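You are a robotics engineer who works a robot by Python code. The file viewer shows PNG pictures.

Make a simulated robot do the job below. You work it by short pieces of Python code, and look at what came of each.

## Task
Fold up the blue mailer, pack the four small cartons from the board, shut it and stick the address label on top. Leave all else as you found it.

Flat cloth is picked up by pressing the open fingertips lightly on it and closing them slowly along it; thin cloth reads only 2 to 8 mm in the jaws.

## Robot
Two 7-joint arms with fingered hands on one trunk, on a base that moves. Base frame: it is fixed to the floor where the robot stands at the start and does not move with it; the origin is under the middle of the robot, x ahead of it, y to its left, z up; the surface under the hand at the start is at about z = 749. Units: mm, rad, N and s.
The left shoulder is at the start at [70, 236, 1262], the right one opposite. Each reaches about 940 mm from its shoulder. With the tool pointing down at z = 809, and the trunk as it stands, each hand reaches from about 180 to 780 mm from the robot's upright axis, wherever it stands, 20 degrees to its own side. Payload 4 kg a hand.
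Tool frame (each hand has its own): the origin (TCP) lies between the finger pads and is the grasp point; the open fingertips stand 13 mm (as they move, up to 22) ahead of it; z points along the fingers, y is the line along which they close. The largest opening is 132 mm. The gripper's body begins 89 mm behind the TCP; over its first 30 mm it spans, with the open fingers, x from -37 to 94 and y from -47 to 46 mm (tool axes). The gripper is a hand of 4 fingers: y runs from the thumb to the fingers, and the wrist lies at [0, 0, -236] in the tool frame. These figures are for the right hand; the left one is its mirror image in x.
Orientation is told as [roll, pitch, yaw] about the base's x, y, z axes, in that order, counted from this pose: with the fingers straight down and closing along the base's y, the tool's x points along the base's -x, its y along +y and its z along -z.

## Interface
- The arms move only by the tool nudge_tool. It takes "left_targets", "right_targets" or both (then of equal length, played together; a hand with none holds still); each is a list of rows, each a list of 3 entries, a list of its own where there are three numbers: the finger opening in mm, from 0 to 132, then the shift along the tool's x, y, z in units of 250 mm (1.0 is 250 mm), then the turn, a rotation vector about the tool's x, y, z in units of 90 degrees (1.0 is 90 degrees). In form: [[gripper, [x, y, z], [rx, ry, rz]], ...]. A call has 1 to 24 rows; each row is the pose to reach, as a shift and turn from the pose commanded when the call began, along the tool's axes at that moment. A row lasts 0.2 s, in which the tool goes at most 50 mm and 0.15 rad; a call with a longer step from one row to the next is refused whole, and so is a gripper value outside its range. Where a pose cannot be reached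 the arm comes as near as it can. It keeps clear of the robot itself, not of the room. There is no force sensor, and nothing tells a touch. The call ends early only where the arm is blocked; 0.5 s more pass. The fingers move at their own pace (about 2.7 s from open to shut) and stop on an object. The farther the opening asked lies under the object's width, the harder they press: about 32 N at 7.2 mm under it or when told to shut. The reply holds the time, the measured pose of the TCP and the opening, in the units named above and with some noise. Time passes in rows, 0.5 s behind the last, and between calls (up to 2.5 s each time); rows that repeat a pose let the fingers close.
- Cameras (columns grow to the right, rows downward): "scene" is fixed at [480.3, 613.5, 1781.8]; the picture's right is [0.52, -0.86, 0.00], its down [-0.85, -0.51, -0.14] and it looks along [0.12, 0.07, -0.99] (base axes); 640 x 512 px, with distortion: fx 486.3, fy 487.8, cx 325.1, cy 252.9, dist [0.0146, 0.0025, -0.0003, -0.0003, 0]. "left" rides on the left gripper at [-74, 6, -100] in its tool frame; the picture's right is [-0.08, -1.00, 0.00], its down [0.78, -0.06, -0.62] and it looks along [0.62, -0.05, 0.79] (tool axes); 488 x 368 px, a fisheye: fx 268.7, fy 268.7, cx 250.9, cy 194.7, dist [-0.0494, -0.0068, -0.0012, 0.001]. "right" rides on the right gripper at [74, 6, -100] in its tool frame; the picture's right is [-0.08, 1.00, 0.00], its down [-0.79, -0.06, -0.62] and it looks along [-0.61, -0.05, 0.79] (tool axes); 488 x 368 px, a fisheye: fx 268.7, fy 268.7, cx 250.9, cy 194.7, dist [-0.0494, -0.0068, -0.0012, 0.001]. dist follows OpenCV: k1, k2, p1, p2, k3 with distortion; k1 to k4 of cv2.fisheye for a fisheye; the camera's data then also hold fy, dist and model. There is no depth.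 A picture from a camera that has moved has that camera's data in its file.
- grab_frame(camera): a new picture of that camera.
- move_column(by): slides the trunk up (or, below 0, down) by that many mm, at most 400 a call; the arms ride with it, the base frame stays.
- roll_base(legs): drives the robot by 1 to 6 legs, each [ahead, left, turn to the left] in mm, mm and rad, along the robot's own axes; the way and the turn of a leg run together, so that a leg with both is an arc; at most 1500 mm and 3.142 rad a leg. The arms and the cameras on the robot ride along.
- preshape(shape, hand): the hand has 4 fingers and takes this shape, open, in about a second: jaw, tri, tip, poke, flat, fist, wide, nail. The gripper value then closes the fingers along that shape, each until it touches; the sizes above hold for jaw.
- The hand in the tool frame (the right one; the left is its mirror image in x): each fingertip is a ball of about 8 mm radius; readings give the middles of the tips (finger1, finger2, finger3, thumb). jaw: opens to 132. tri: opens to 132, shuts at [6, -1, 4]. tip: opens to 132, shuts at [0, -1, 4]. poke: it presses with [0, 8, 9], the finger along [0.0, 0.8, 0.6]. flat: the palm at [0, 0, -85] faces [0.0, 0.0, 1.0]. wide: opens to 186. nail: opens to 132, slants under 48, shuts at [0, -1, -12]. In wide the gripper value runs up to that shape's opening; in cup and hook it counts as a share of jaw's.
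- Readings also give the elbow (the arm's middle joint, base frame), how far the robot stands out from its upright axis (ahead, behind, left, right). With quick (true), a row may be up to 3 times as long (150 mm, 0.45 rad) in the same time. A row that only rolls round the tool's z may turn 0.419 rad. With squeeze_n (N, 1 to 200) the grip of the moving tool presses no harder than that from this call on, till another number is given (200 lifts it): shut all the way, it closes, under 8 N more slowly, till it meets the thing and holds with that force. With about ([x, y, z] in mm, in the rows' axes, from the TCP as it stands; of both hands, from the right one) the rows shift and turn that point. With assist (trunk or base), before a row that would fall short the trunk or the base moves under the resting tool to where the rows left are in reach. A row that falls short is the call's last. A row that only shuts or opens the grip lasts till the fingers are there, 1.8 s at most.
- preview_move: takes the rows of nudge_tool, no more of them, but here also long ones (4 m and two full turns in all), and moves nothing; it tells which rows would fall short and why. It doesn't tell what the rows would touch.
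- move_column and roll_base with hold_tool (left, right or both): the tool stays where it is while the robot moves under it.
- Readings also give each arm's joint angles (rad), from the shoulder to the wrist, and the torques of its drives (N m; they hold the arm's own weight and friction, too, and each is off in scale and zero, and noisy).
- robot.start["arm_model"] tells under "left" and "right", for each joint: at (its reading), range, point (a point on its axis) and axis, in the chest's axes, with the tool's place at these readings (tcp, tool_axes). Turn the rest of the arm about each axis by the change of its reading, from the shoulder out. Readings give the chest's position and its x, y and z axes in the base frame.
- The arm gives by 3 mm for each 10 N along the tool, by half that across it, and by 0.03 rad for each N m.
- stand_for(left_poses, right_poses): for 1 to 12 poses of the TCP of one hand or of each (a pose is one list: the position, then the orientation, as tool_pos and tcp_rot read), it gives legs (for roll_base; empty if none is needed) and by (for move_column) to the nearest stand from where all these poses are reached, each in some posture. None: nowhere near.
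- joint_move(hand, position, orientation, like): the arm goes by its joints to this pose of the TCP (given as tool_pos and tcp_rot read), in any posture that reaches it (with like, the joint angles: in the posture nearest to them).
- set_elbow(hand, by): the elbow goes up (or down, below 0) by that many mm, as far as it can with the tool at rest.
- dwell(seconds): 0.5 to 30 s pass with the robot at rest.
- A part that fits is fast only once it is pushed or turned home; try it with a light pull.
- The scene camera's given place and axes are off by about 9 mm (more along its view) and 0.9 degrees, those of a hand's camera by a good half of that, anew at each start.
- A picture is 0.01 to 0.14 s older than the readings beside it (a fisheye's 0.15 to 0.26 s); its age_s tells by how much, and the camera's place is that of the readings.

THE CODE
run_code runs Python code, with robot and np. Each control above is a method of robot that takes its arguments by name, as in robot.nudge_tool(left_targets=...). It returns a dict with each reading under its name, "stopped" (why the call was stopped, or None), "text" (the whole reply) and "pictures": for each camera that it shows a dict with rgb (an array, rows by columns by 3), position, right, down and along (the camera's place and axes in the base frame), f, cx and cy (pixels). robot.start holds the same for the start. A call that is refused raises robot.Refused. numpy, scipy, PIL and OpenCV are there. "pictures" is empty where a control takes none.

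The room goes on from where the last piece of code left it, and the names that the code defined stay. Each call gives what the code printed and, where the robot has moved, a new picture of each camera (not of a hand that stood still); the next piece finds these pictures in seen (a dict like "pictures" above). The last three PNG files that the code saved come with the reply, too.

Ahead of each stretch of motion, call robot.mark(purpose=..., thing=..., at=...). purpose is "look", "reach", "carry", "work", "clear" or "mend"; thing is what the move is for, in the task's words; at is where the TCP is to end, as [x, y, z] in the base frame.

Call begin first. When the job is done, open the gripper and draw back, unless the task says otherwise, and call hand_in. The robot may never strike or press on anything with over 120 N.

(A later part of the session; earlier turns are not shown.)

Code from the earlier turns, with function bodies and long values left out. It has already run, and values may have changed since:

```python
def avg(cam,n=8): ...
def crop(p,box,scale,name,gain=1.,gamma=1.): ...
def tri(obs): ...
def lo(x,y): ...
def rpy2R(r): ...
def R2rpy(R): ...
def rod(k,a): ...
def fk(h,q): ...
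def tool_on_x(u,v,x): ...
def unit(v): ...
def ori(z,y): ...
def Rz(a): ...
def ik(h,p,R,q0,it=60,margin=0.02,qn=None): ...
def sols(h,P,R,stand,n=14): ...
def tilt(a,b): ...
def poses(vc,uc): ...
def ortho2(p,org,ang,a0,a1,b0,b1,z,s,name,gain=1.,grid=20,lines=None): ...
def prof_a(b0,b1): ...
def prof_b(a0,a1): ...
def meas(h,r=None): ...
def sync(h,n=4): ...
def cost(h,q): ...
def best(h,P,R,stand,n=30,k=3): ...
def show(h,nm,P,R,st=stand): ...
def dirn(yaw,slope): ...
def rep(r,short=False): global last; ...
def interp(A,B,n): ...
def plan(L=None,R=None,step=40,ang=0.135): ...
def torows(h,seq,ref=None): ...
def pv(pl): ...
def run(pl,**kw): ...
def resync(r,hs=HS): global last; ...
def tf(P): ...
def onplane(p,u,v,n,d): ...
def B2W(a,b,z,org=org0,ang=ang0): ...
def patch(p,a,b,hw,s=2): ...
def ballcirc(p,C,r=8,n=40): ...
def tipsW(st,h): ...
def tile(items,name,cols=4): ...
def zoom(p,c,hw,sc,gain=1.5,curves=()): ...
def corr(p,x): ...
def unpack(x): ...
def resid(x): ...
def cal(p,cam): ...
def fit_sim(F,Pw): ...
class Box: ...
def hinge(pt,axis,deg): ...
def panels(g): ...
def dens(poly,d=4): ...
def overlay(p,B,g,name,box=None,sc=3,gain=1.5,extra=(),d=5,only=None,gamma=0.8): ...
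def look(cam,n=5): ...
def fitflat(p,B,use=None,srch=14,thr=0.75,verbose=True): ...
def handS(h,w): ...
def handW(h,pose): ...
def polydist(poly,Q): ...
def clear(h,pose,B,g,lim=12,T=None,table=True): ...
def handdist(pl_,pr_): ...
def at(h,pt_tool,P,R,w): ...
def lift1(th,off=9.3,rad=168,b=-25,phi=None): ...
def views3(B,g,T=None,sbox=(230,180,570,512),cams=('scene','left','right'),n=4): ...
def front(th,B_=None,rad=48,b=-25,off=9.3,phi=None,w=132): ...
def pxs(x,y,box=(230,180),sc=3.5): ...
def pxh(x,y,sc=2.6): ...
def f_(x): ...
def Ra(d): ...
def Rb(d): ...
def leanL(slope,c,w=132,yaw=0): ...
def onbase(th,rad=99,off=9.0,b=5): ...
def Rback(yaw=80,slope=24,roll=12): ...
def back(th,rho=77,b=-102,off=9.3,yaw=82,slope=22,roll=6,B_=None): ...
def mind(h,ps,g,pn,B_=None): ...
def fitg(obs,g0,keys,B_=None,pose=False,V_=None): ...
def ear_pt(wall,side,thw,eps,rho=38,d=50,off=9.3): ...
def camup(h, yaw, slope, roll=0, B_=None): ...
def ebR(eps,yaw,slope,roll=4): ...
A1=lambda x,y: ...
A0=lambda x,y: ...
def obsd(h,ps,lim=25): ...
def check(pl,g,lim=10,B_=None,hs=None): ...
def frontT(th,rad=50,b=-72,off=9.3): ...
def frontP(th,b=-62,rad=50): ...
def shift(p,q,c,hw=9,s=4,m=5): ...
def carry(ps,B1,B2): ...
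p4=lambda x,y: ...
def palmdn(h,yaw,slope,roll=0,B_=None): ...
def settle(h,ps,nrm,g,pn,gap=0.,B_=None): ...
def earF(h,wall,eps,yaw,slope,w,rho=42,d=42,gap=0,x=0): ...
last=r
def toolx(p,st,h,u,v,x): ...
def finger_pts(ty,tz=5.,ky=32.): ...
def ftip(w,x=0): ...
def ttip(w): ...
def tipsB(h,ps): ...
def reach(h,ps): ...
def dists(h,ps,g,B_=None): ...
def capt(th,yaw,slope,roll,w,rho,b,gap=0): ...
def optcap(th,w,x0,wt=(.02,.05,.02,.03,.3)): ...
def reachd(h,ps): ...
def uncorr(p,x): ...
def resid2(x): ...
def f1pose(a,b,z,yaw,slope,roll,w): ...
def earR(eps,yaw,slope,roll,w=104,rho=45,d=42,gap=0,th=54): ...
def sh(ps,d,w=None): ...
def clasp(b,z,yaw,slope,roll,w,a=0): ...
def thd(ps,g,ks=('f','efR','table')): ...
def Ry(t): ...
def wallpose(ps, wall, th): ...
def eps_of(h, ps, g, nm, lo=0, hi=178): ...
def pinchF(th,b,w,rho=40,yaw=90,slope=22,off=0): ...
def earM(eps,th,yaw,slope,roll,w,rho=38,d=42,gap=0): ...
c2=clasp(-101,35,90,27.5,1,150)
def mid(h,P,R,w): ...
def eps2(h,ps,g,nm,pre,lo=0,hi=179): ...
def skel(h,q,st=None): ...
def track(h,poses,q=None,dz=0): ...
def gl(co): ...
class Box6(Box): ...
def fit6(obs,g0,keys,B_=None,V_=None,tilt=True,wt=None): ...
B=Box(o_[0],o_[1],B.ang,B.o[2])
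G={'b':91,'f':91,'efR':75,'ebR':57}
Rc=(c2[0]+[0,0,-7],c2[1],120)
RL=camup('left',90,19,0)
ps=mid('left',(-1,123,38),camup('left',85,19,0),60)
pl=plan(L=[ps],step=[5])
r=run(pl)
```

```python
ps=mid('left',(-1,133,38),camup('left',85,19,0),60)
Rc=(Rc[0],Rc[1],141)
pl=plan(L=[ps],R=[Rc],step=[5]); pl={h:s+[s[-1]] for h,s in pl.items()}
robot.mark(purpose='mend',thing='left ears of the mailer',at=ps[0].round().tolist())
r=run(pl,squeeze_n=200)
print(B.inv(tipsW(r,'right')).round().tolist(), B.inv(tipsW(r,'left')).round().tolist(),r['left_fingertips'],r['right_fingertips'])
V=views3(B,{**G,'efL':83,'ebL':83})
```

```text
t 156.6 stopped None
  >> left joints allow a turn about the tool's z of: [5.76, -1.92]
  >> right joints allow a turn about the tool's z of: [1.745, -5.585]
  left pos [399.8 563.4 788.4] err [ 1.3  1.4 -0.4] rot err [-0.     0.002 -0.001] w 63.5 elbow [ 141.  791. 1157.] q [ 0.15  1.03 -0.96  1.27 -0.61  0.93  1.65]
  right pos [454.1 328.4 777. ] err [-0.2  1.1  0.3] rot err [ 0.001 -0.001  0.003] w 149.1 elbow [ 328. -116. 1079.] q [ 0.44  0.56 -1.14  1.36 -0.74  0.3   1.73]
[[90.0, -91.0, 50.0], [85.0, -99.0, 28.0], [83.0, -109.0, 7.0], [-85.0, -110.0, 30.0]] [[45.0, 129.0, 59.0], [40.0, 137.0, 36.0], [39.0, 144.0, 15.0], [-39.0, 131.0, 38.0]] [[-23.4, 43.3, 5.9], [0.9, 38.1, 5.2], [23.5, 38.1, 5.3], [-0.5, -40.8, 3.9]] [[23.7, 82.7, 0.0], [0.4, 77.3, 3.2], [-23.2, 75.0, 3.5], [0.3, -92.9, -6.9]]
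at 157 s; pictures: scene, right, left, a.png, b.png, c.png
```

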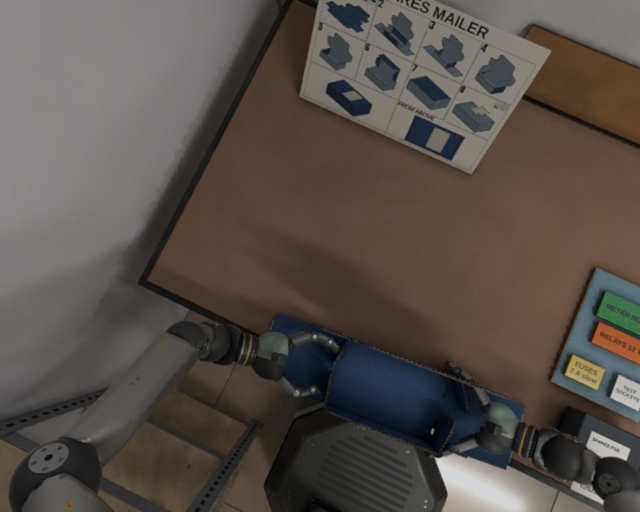

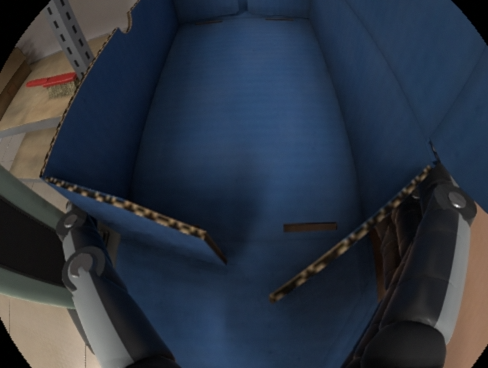

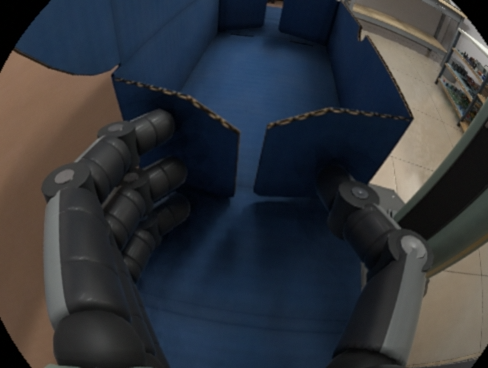

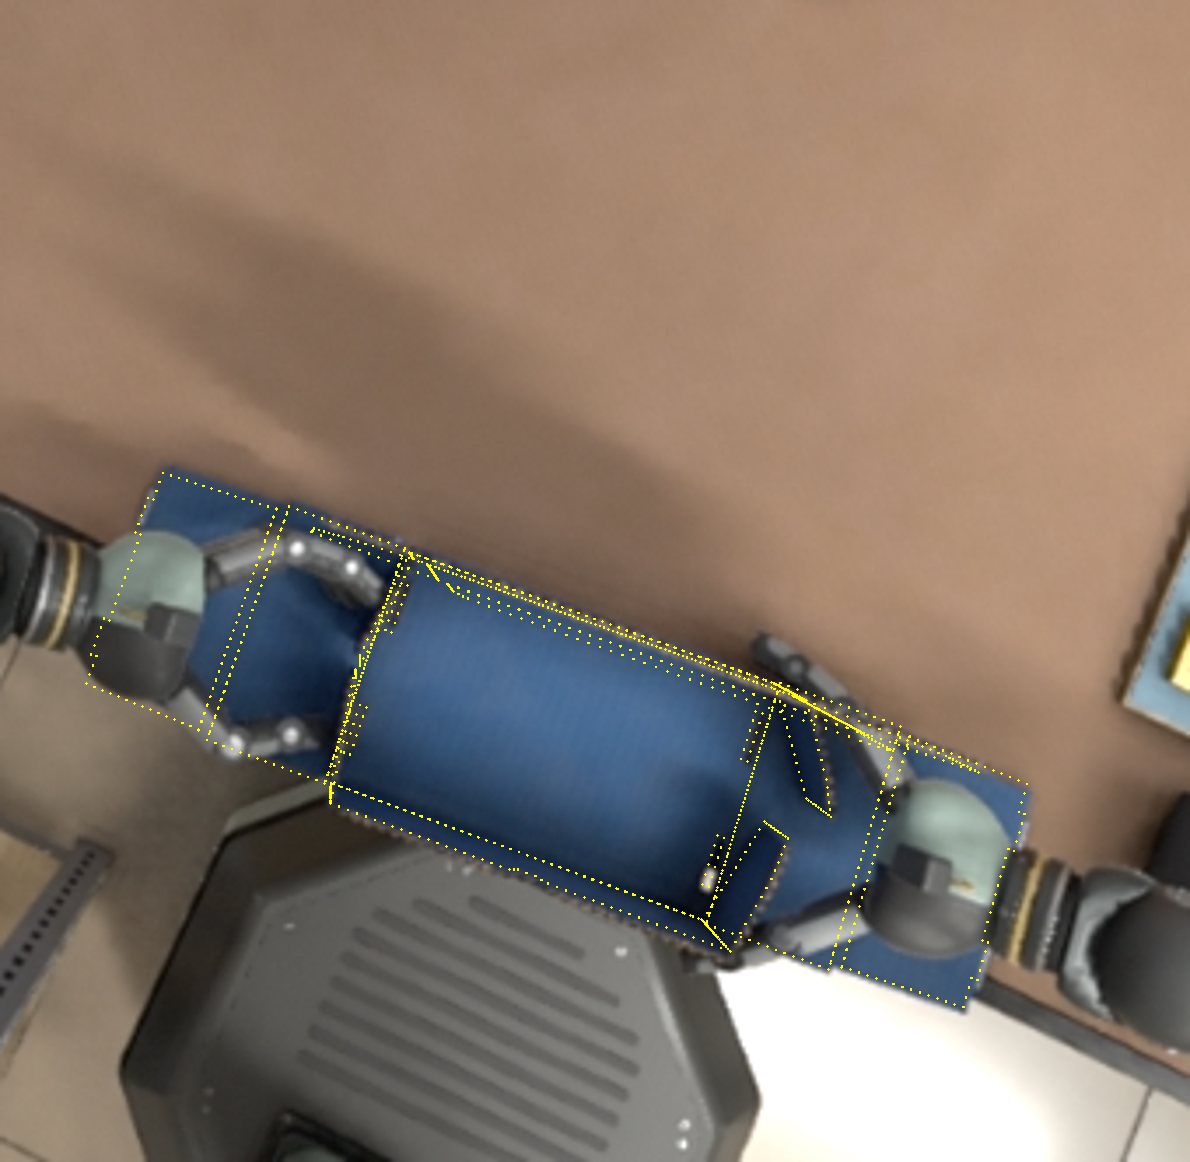

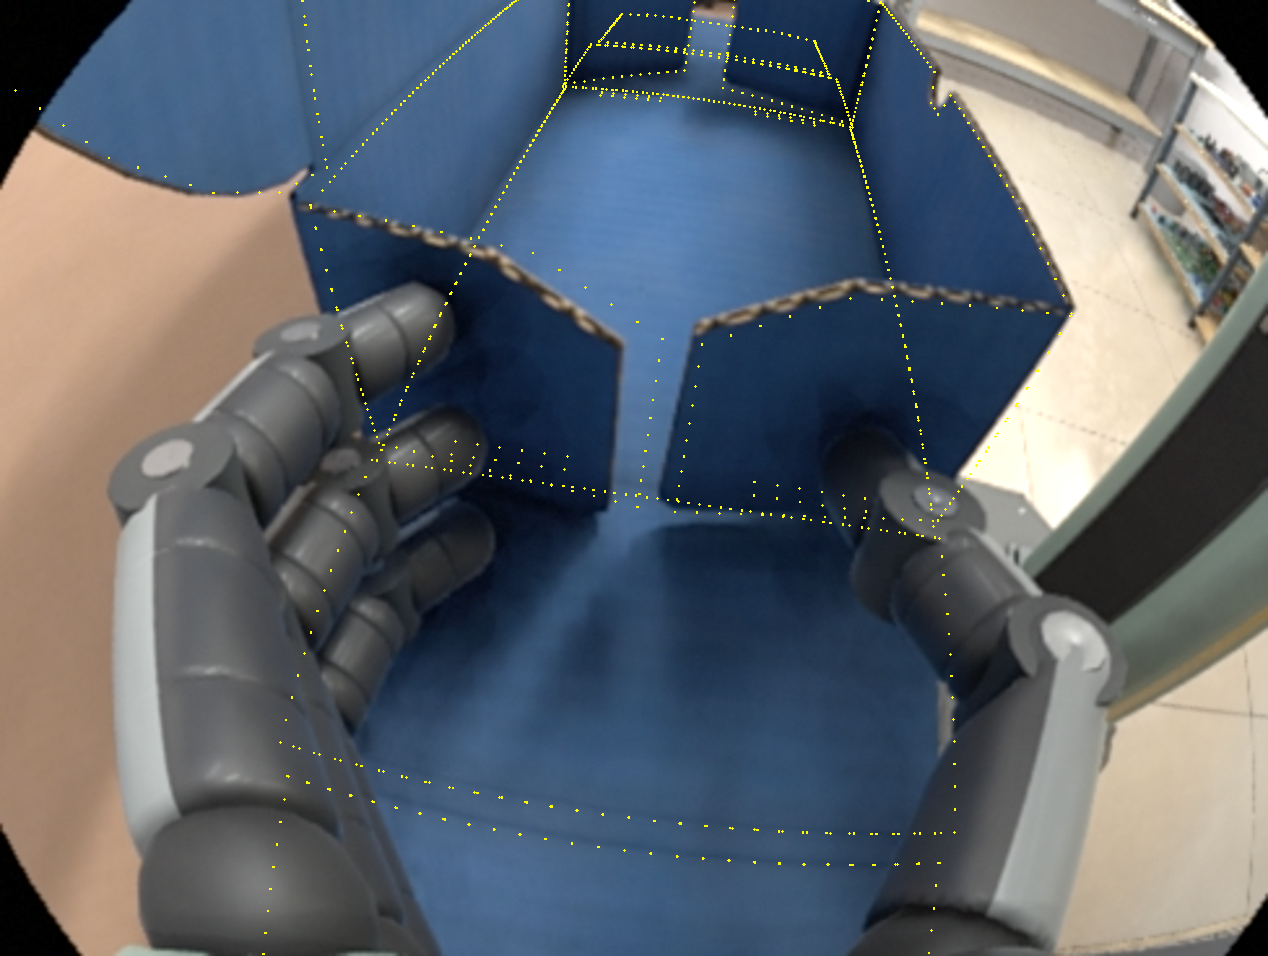

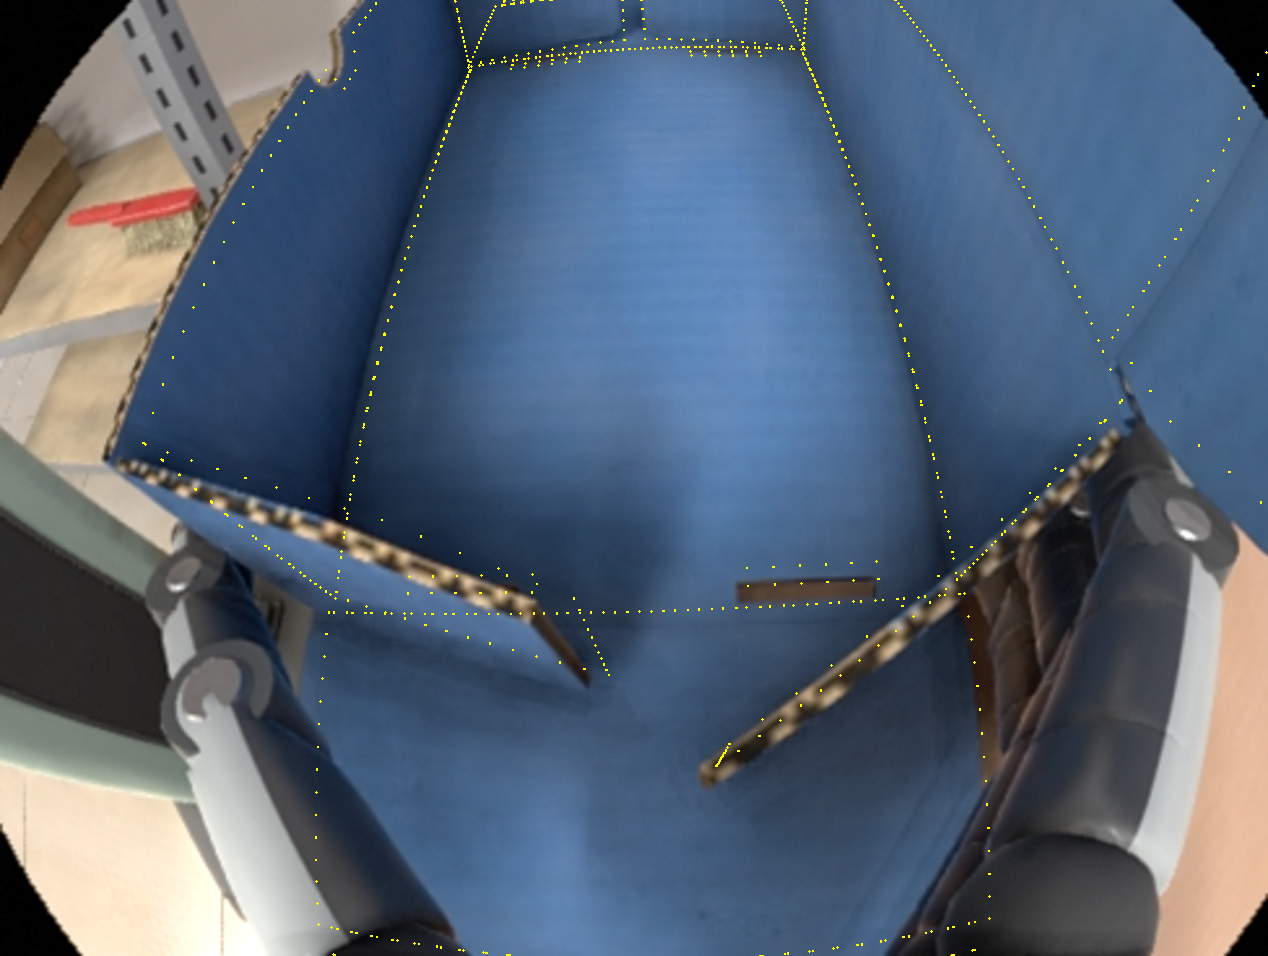

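```python
ps=mid('left',(-2,119,38),camup('left',85,19,0),60)
Rc=(Rc[0]+[0,0,3],Rc[1],141)
pl=plan(L=[ps],R=[Rc],step=[5])
robot.mark(purpose='work',thing='left ears of the mailer',at=ps[0].round().tolist())
r=run(pl)
print(B.inv(tipsW(r,'right')).round().tolist(), B.inv(tipsW(r,'left')).round().tolist())
V=views3(B,{**G,'f':87,'b':89,'efL':98,'ebL':98},cams=('left',))
```

```text
t 157.7 stopped None
  >> left joints allow a turn about the tool's z of: [5.76, -1.745]
  >> right joints allow a turn about the tool's z of: [1.745, -5.585]
  left pos [401.  554.3 788.6] err [ 0.7  6.2 -0.2] rot err [ 0.001  0.003 -0.001] w 61.4 elbow [ 139.  790. 1155.] q [ 0.13  1.02 -0.94  1.29 -0.6   0.9   1.66]
  right pos [455.  321.8 776.7] err [ 0.7 -5.5 -3. ] rot err [-0.003 -0.004  0.006] w 144.6 elbow [ 327. -113. 1080.] q [ 0.44  0.57 -1.14  1.37 -0.75  0.31  1.72]
[[87.0, -95.0, 48.0], [77.0, -104.0, 26.0], [77.0, -114.0, 6.0], [-84.0, -116.0, 28.0]] [[41.0, 121.0, 60.0], [39.0, 128.0, 37.0], [38.0, 135.0, 15.0], [-41.0, 122.0, 39.0]]
at 158 s; pictures: scene, right, left, a.png
```

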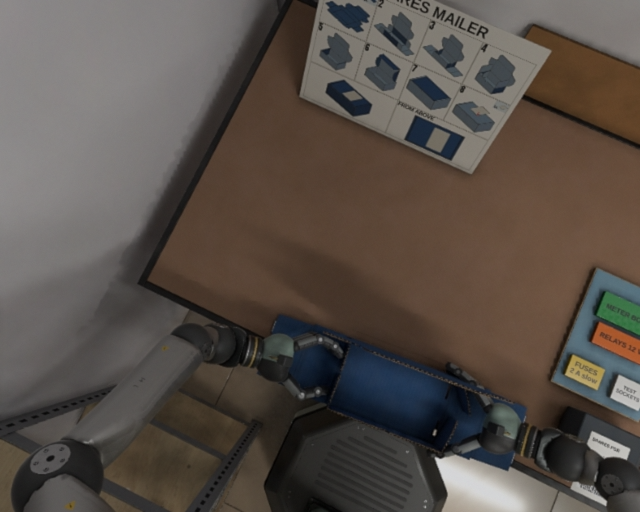

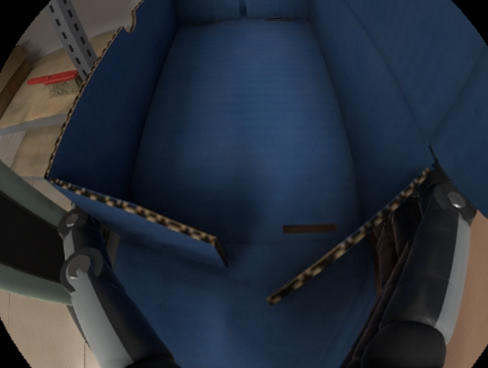

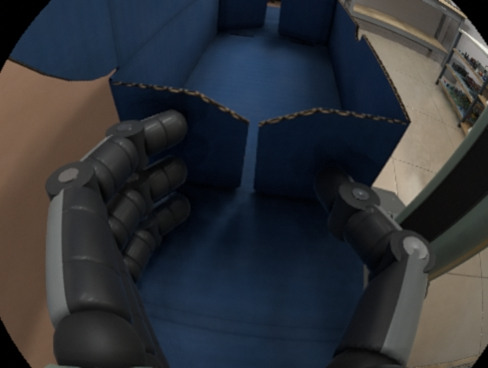

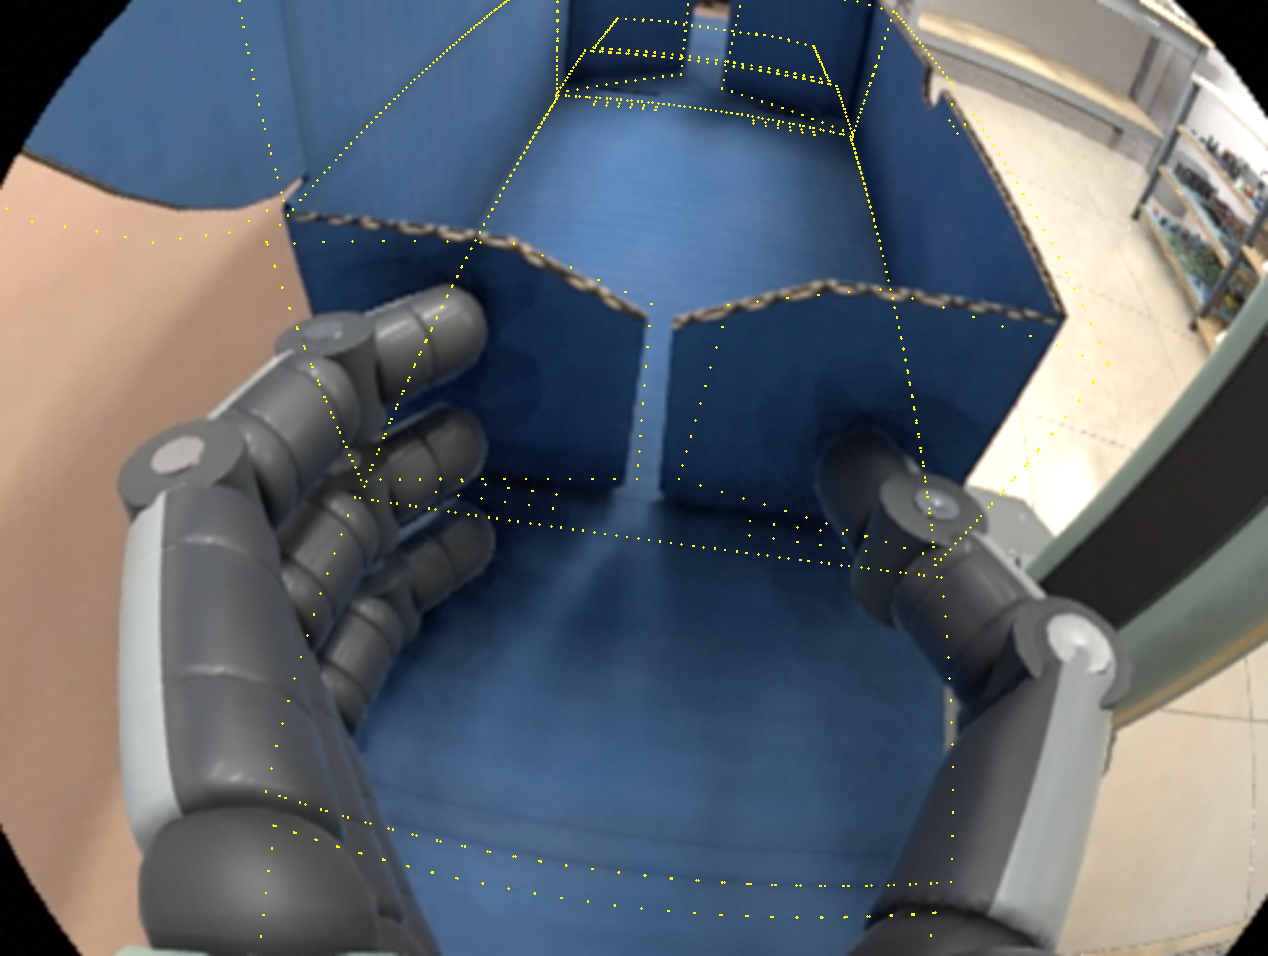

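```python
ps=mid('left',(-1,131,38),camup('left',85,19,0),60)
Rc=(Rc[0]+[0,0,2],Rc[1],154)
pl=plan(L=[ps],R=[Rc],step=[6]); pl={h:s+[s[-1]]*2 for h,s in pl.items()}
robot.mark(purpose='mend',thing='left ears of the mailer',at=ps[0].round().tolist())
r=run(pl)
print(B.inv(tipsW(r,'right')).round().tolist(), B.inv(tipsW(r,'left')).round().tolist(),r['right_fingertips'])
V=views3(B,{**G,'f':85,'b':87,'efL':83,'ebL':83})
```

```text
t 159.5 stopped None
  >> left joints allow a turn about the tool's z of: [5.76, -1.92]
  >> right joints allow a turn about the tool's z of: [1.745, -5.585]
  left pos [400.8 561.6 788.3] err [ 1.9  1.5 -0.5] rot err [ 0.002  0.002 -0.003] w 60.1 elbow [ 142.  788. 1158.] q [ 0.14  1.03 -0.95  1.27 -0.61  0.92  1.65]
  right pos [455.  327.5 780. ] err [ 0.7  0.2 -1.7] rot err [ 0.     0.001 -0.002] w 159.1 elbow [ 328. -117. 1077.] q [ 0.44  0.57 -1.14  1.38 -0.74  0.3   1.74]
[[93.0, -95.0, 54.0], [84.0, -100.0, 30.0], [80.0, -108.0, 9.0], [-87.0, -113.0, 34.0]] [[41.0, 127.0, 59.0], [40.0, 135.0, 36.0], [39.0, 142.0, 15.0], [-38.0, 130.0, 38.0]] [[23.2, 84.7, -2.3], [0.0, 75.6, 3.9], [-22.5, 70.8, 6.0], [0.4, -95.6, -10.3]]
at 160 s; pictures: scene, right, left, a.png, b.png, c.png
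```

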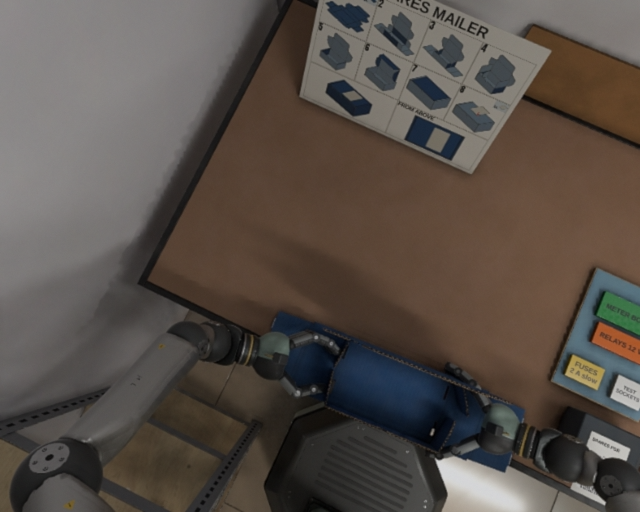

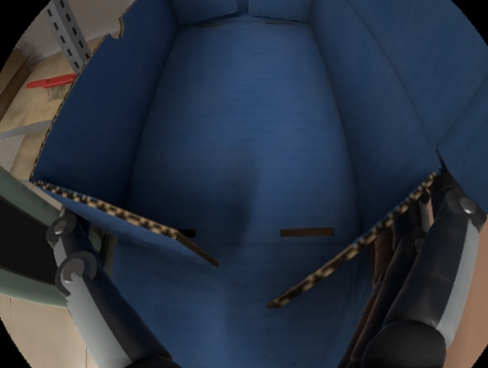

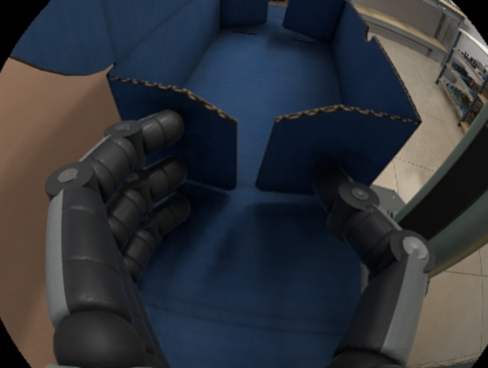

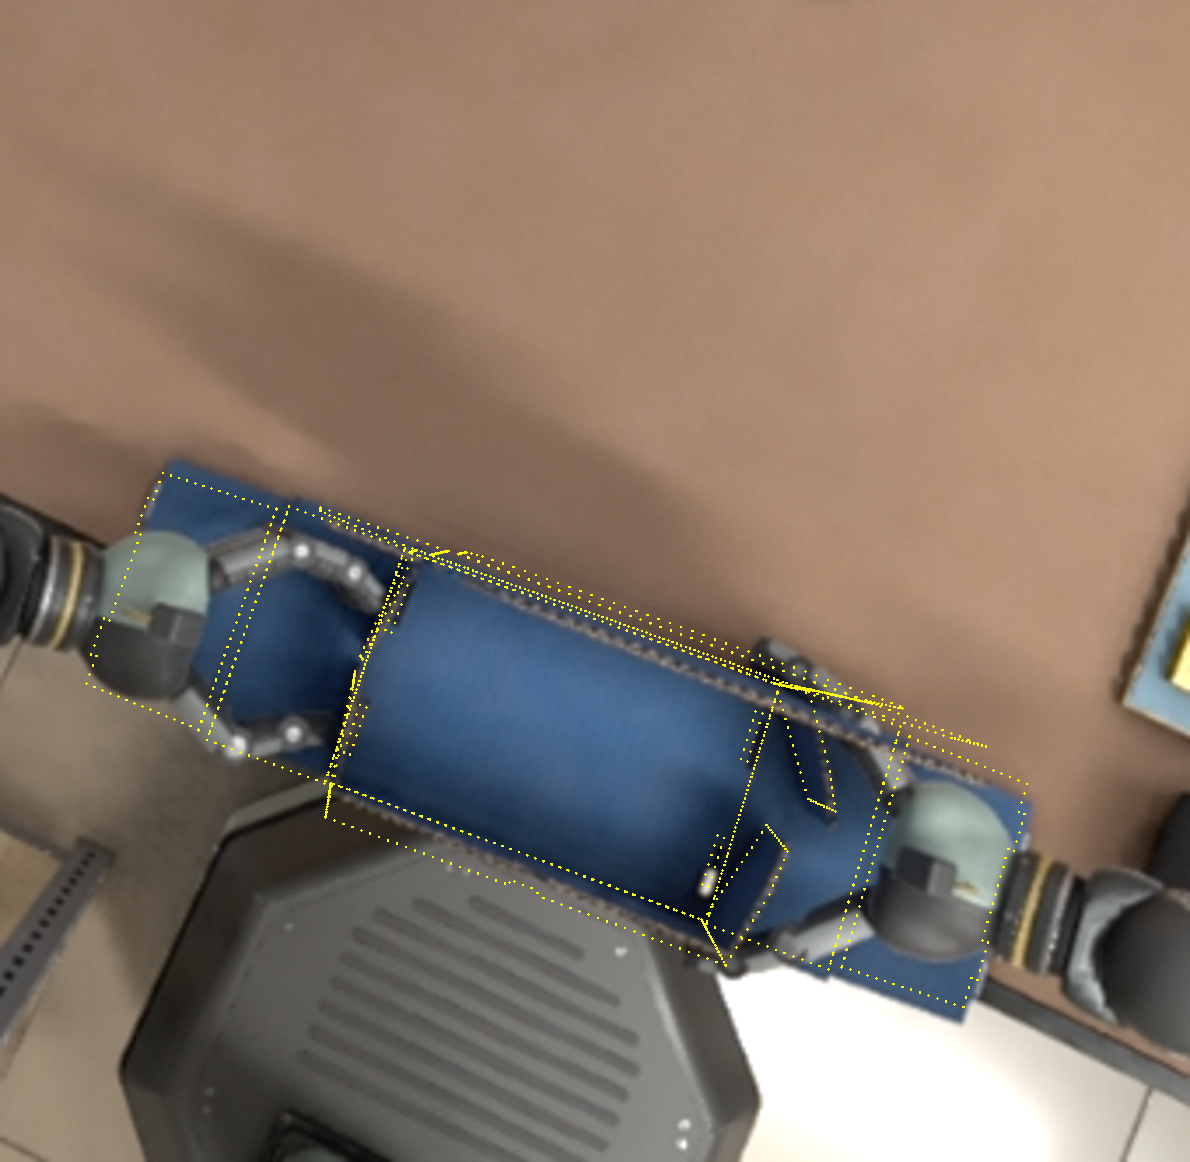

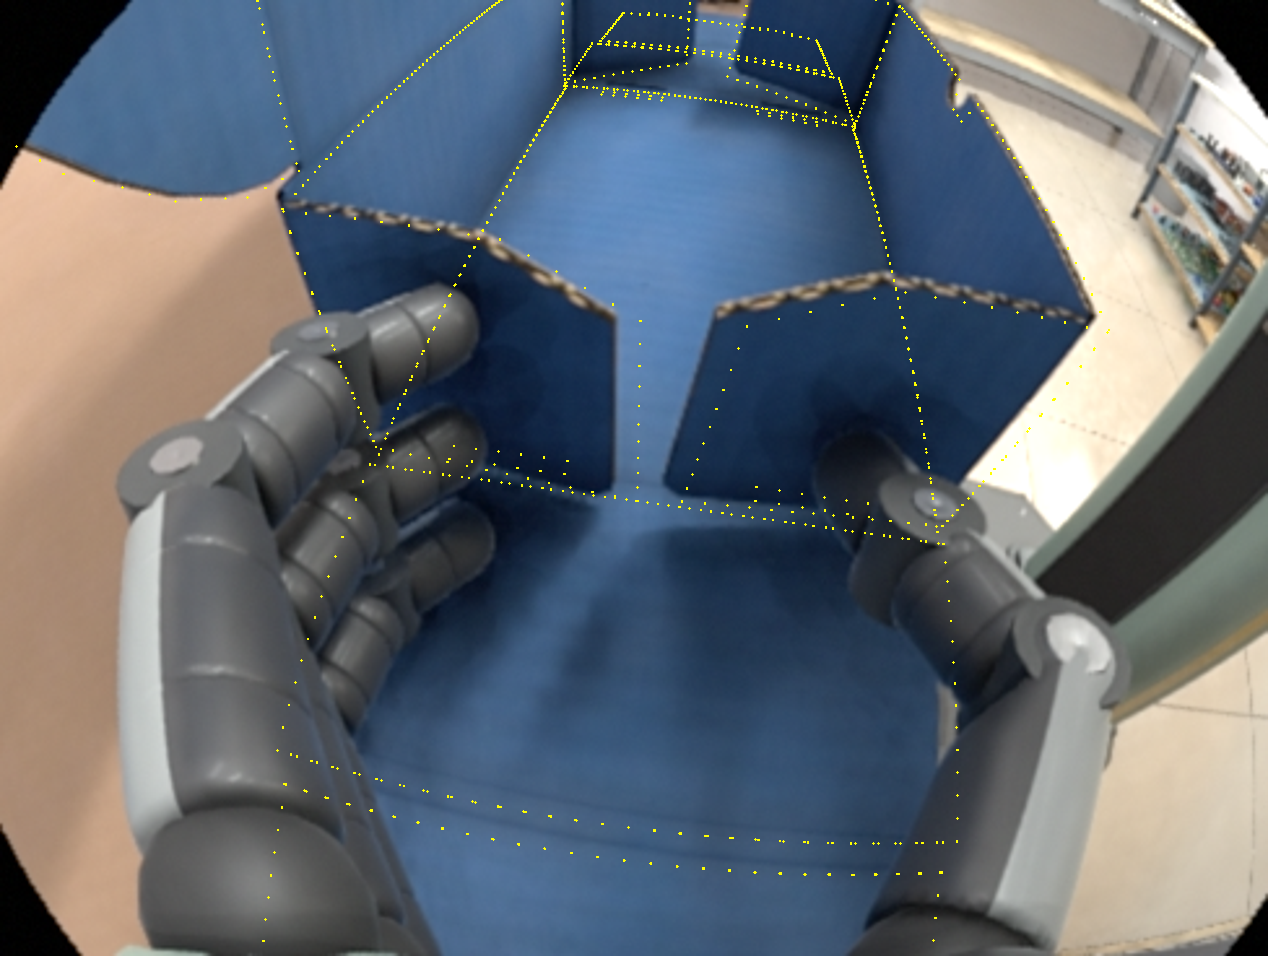

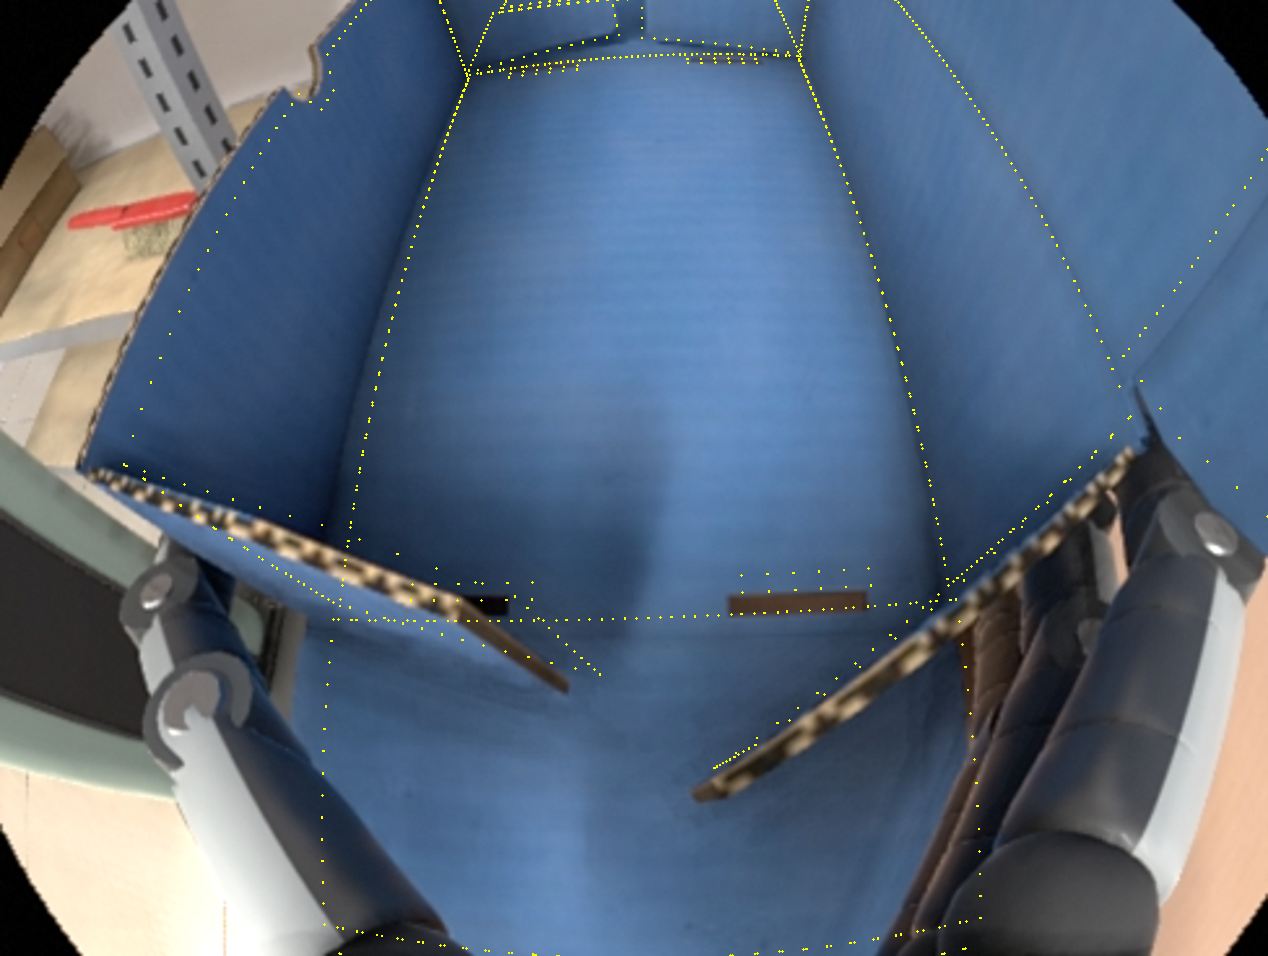

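```python
ps=mid('left',(1,117,38),camup('left',85,19,0),60)
Rc=(Rc[0],Rc[1],161)
pl=plan(L=[ps],R=[Rc],step=[7])
pl['right']=[Rc]*len(pl['left'])
robot.mark(purpose='work',thing='left ears of the mailer',at=ps[0].round().tolist())
r=run(pl)
print(B.inv(tipsW(r,'right')).round().tolist(), B.inv(tipsW(r,'left')).round().tolist(),r['right_fingertips'])
V=views3(B,{**G,'f':82,'b':86,'efL':100,'ebL':100})
```

```text
t 160.8 stopped None
  >> left joints allow a turn about the tool's z of: [5.76, -1.745]
  >> right joints allow a turn about the tool's z of: [1.745, -5.585]
  left pos [403.4 548.  787.7] err [-0.2  1.3 -1.1] rot err [ 0.001  0.001 -0.002] w 60.6 elbow [ 141.  788. 1149.] q [ 0.14  1.01 -0.94  1.29 -0.61  0.89  1.66]
  right pos [455.2 327.5 780.1] err [ 0.9  0.2 -1.6] rot err [-0.    -0.002  0.   ] w 161.4 elbow [ 330. -113. 1079.] q [ 0.44  0.57 -1.14  1.38 -0.74  0.3   1.74]
[[94.0, -93.0, 53.0], [84.0, -100.0, 31.0], [82.0, -109.0, 9.0], [-88.0, -115.0, 35.0]] [[40.0, 114.0, 58.0], [40.0, 121.0, 36.0], [39.0, 129.0, 14.0], [-38.0, 115.0, 37.0]] [[22.9, 85.3, -0.1], [0.1, 75.4, 3.1], [-22.8, 73.0, 5.6], [0.2, -97.2, -11.5]]
at 161 s; pictures: scene, right, left, a.png, b.png, c.png
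```

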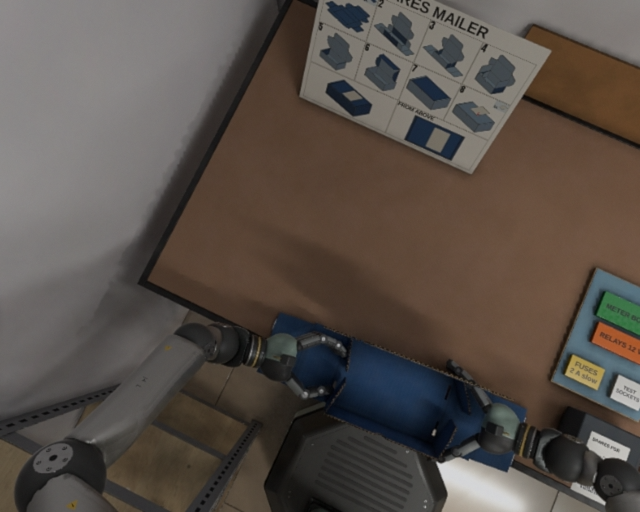

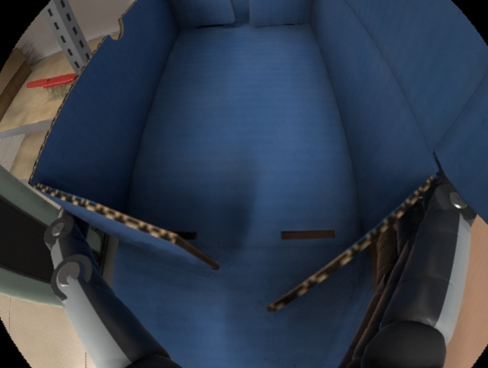

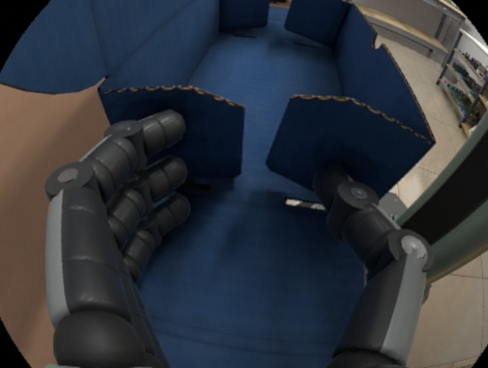

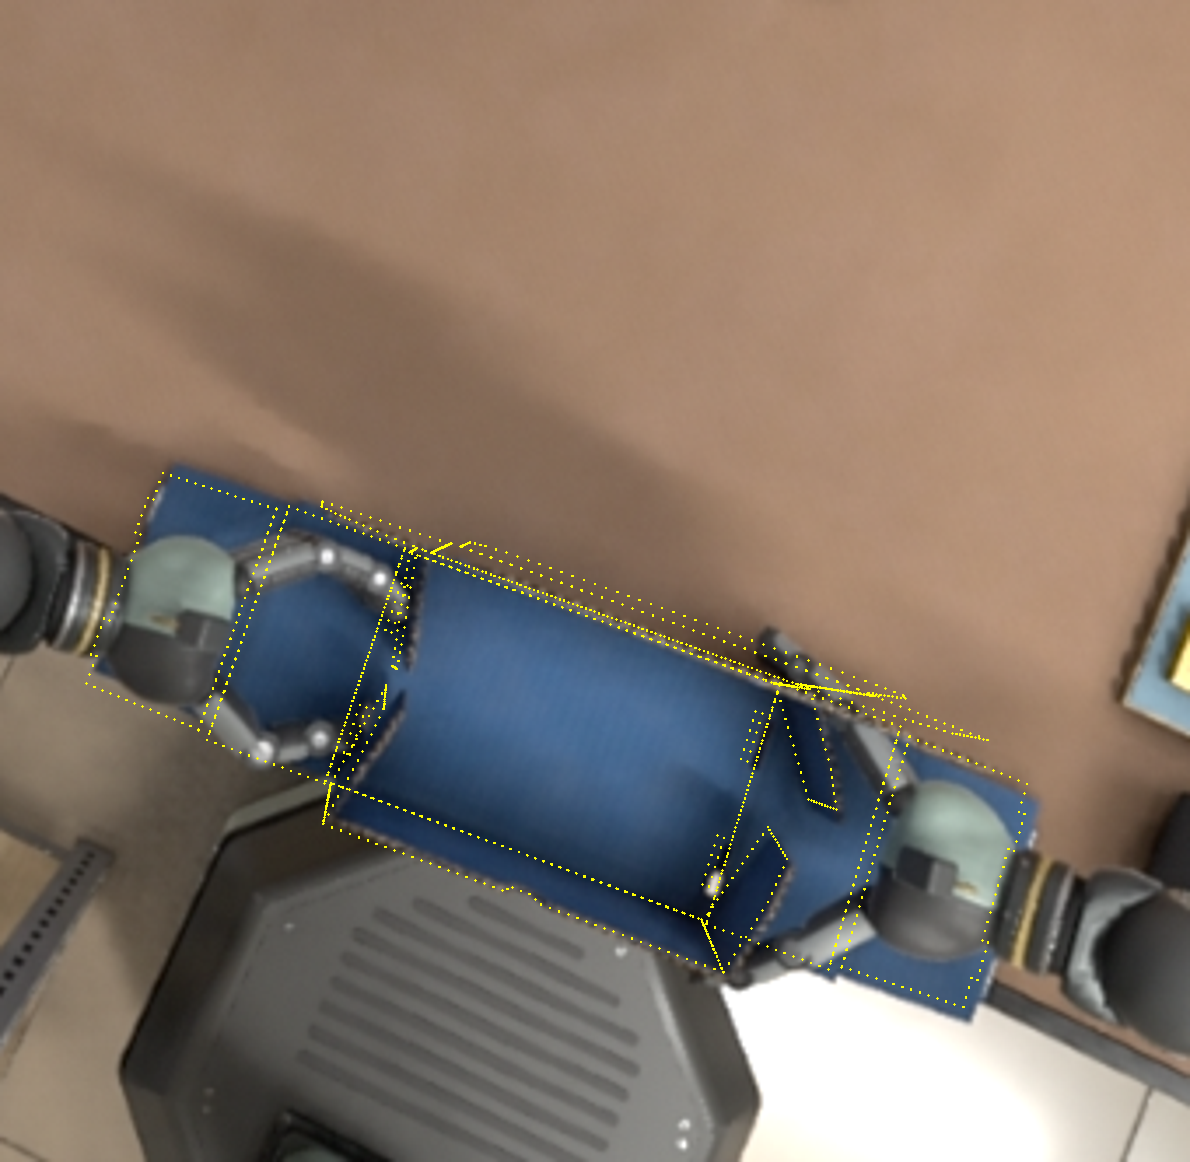

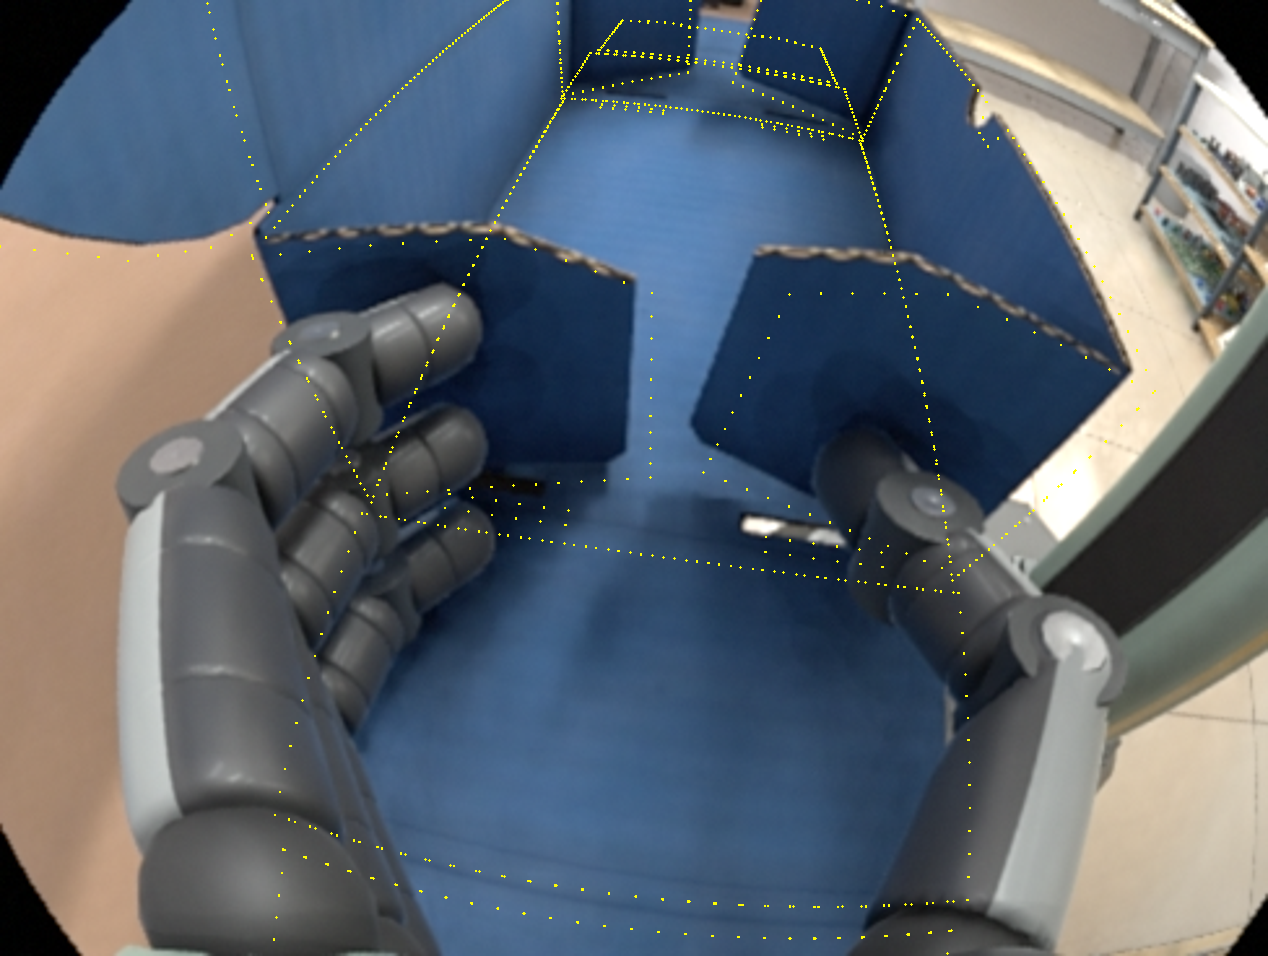

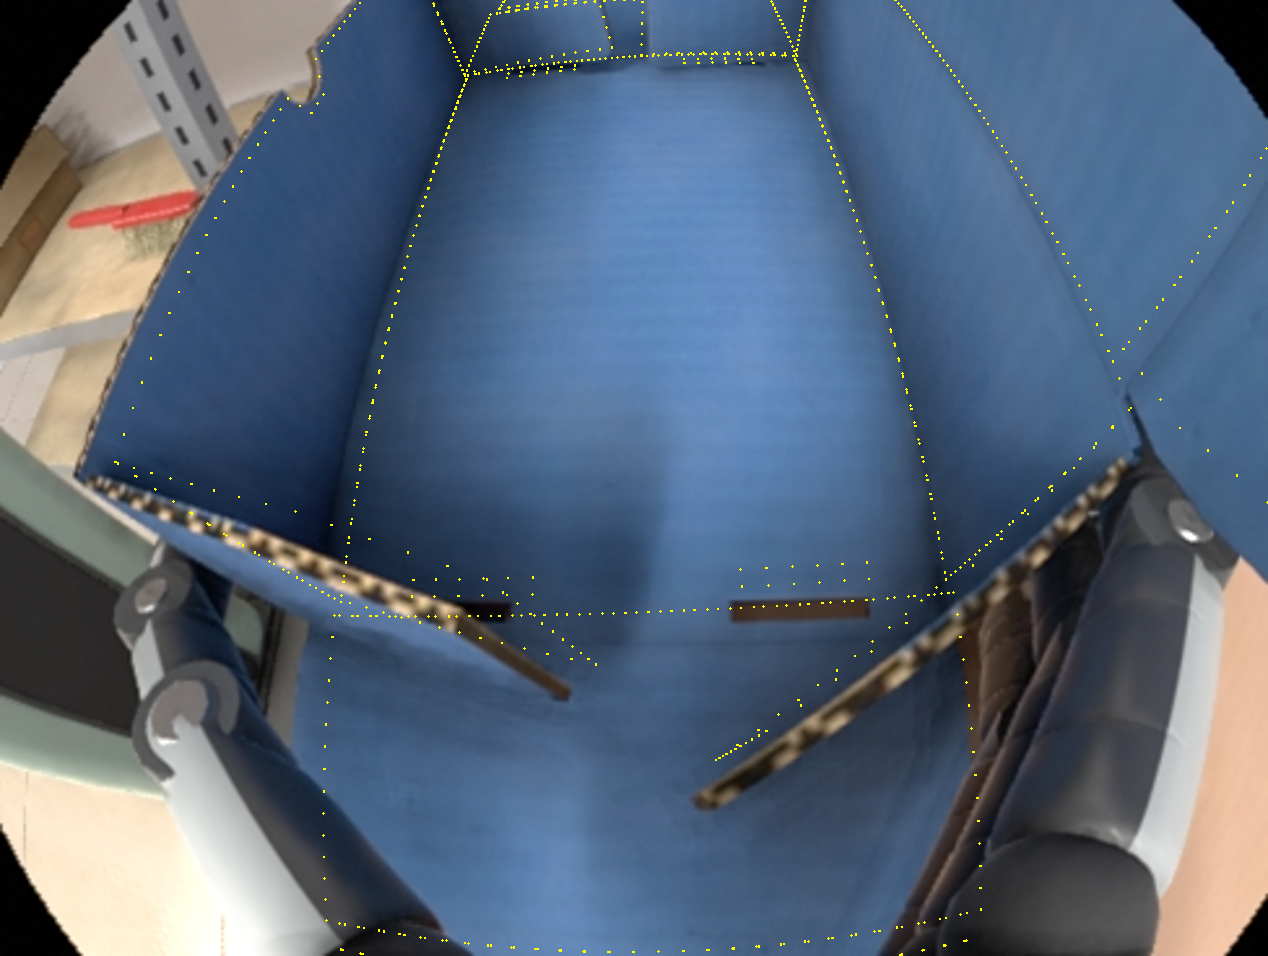

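```python
Rc=(Rc[0],Rc[1],120)
robot.mark(purpose='work',thing='front and back walls of the mailer',at=Rc[0].round().tolist())
r=run({'right':[Rc]*6})
print(B.inv(tipsW(r,'right')).round().tolist(), B.inv(tipsW(r,'left')).round().tolist(),r['right_fingertips'])
V=views3(B,{**G,'f':91,'b':91,'efL':100,'ebL':100})
```

```text
t 162.8 stopped None
  >> right joints allow a turn about the tool's z of: [1.745, -5.585]
  left pos [403.6 548.5 787.4] err [-0.   1.8 -1.4] rot err [ 0.003  0.001 -0.002] w 58.7 elbow [ 145.  787. 1154.] q [ 0.14  1.01 -0.94  1.29 -0.61  0.89  1.66]
  right pos [453.4 326.4 782. ] err [-0.9 -0.9  0.3] rot err [0.003 0.005 0.011] w 126.1 elbow [ 332. -115. 1082.] q [ 0.45  0.57 -1.14  1.38 -0.76  0.31  1.73]
[[74.0, -86.0, 51.0], [72.0, -96.0, 29.0], [71.0, -108.0, 10.0], [-86.0, -113.0, 35.0]] [[39.0, 113.0, 57.0], [40.0, 122.0, 36.0], [40.0, 129.0, 14.0], [-36.0, 116.0, 36.0]] [[23.3, 68.0, 6.9], [-0.5, 65.4, 8.5], [-23.2, 63.2, 6.5], [-0.7, -93.0, -7.7]]
at 163 s; pictures: scene, right, a.png, b.png, c.png
```

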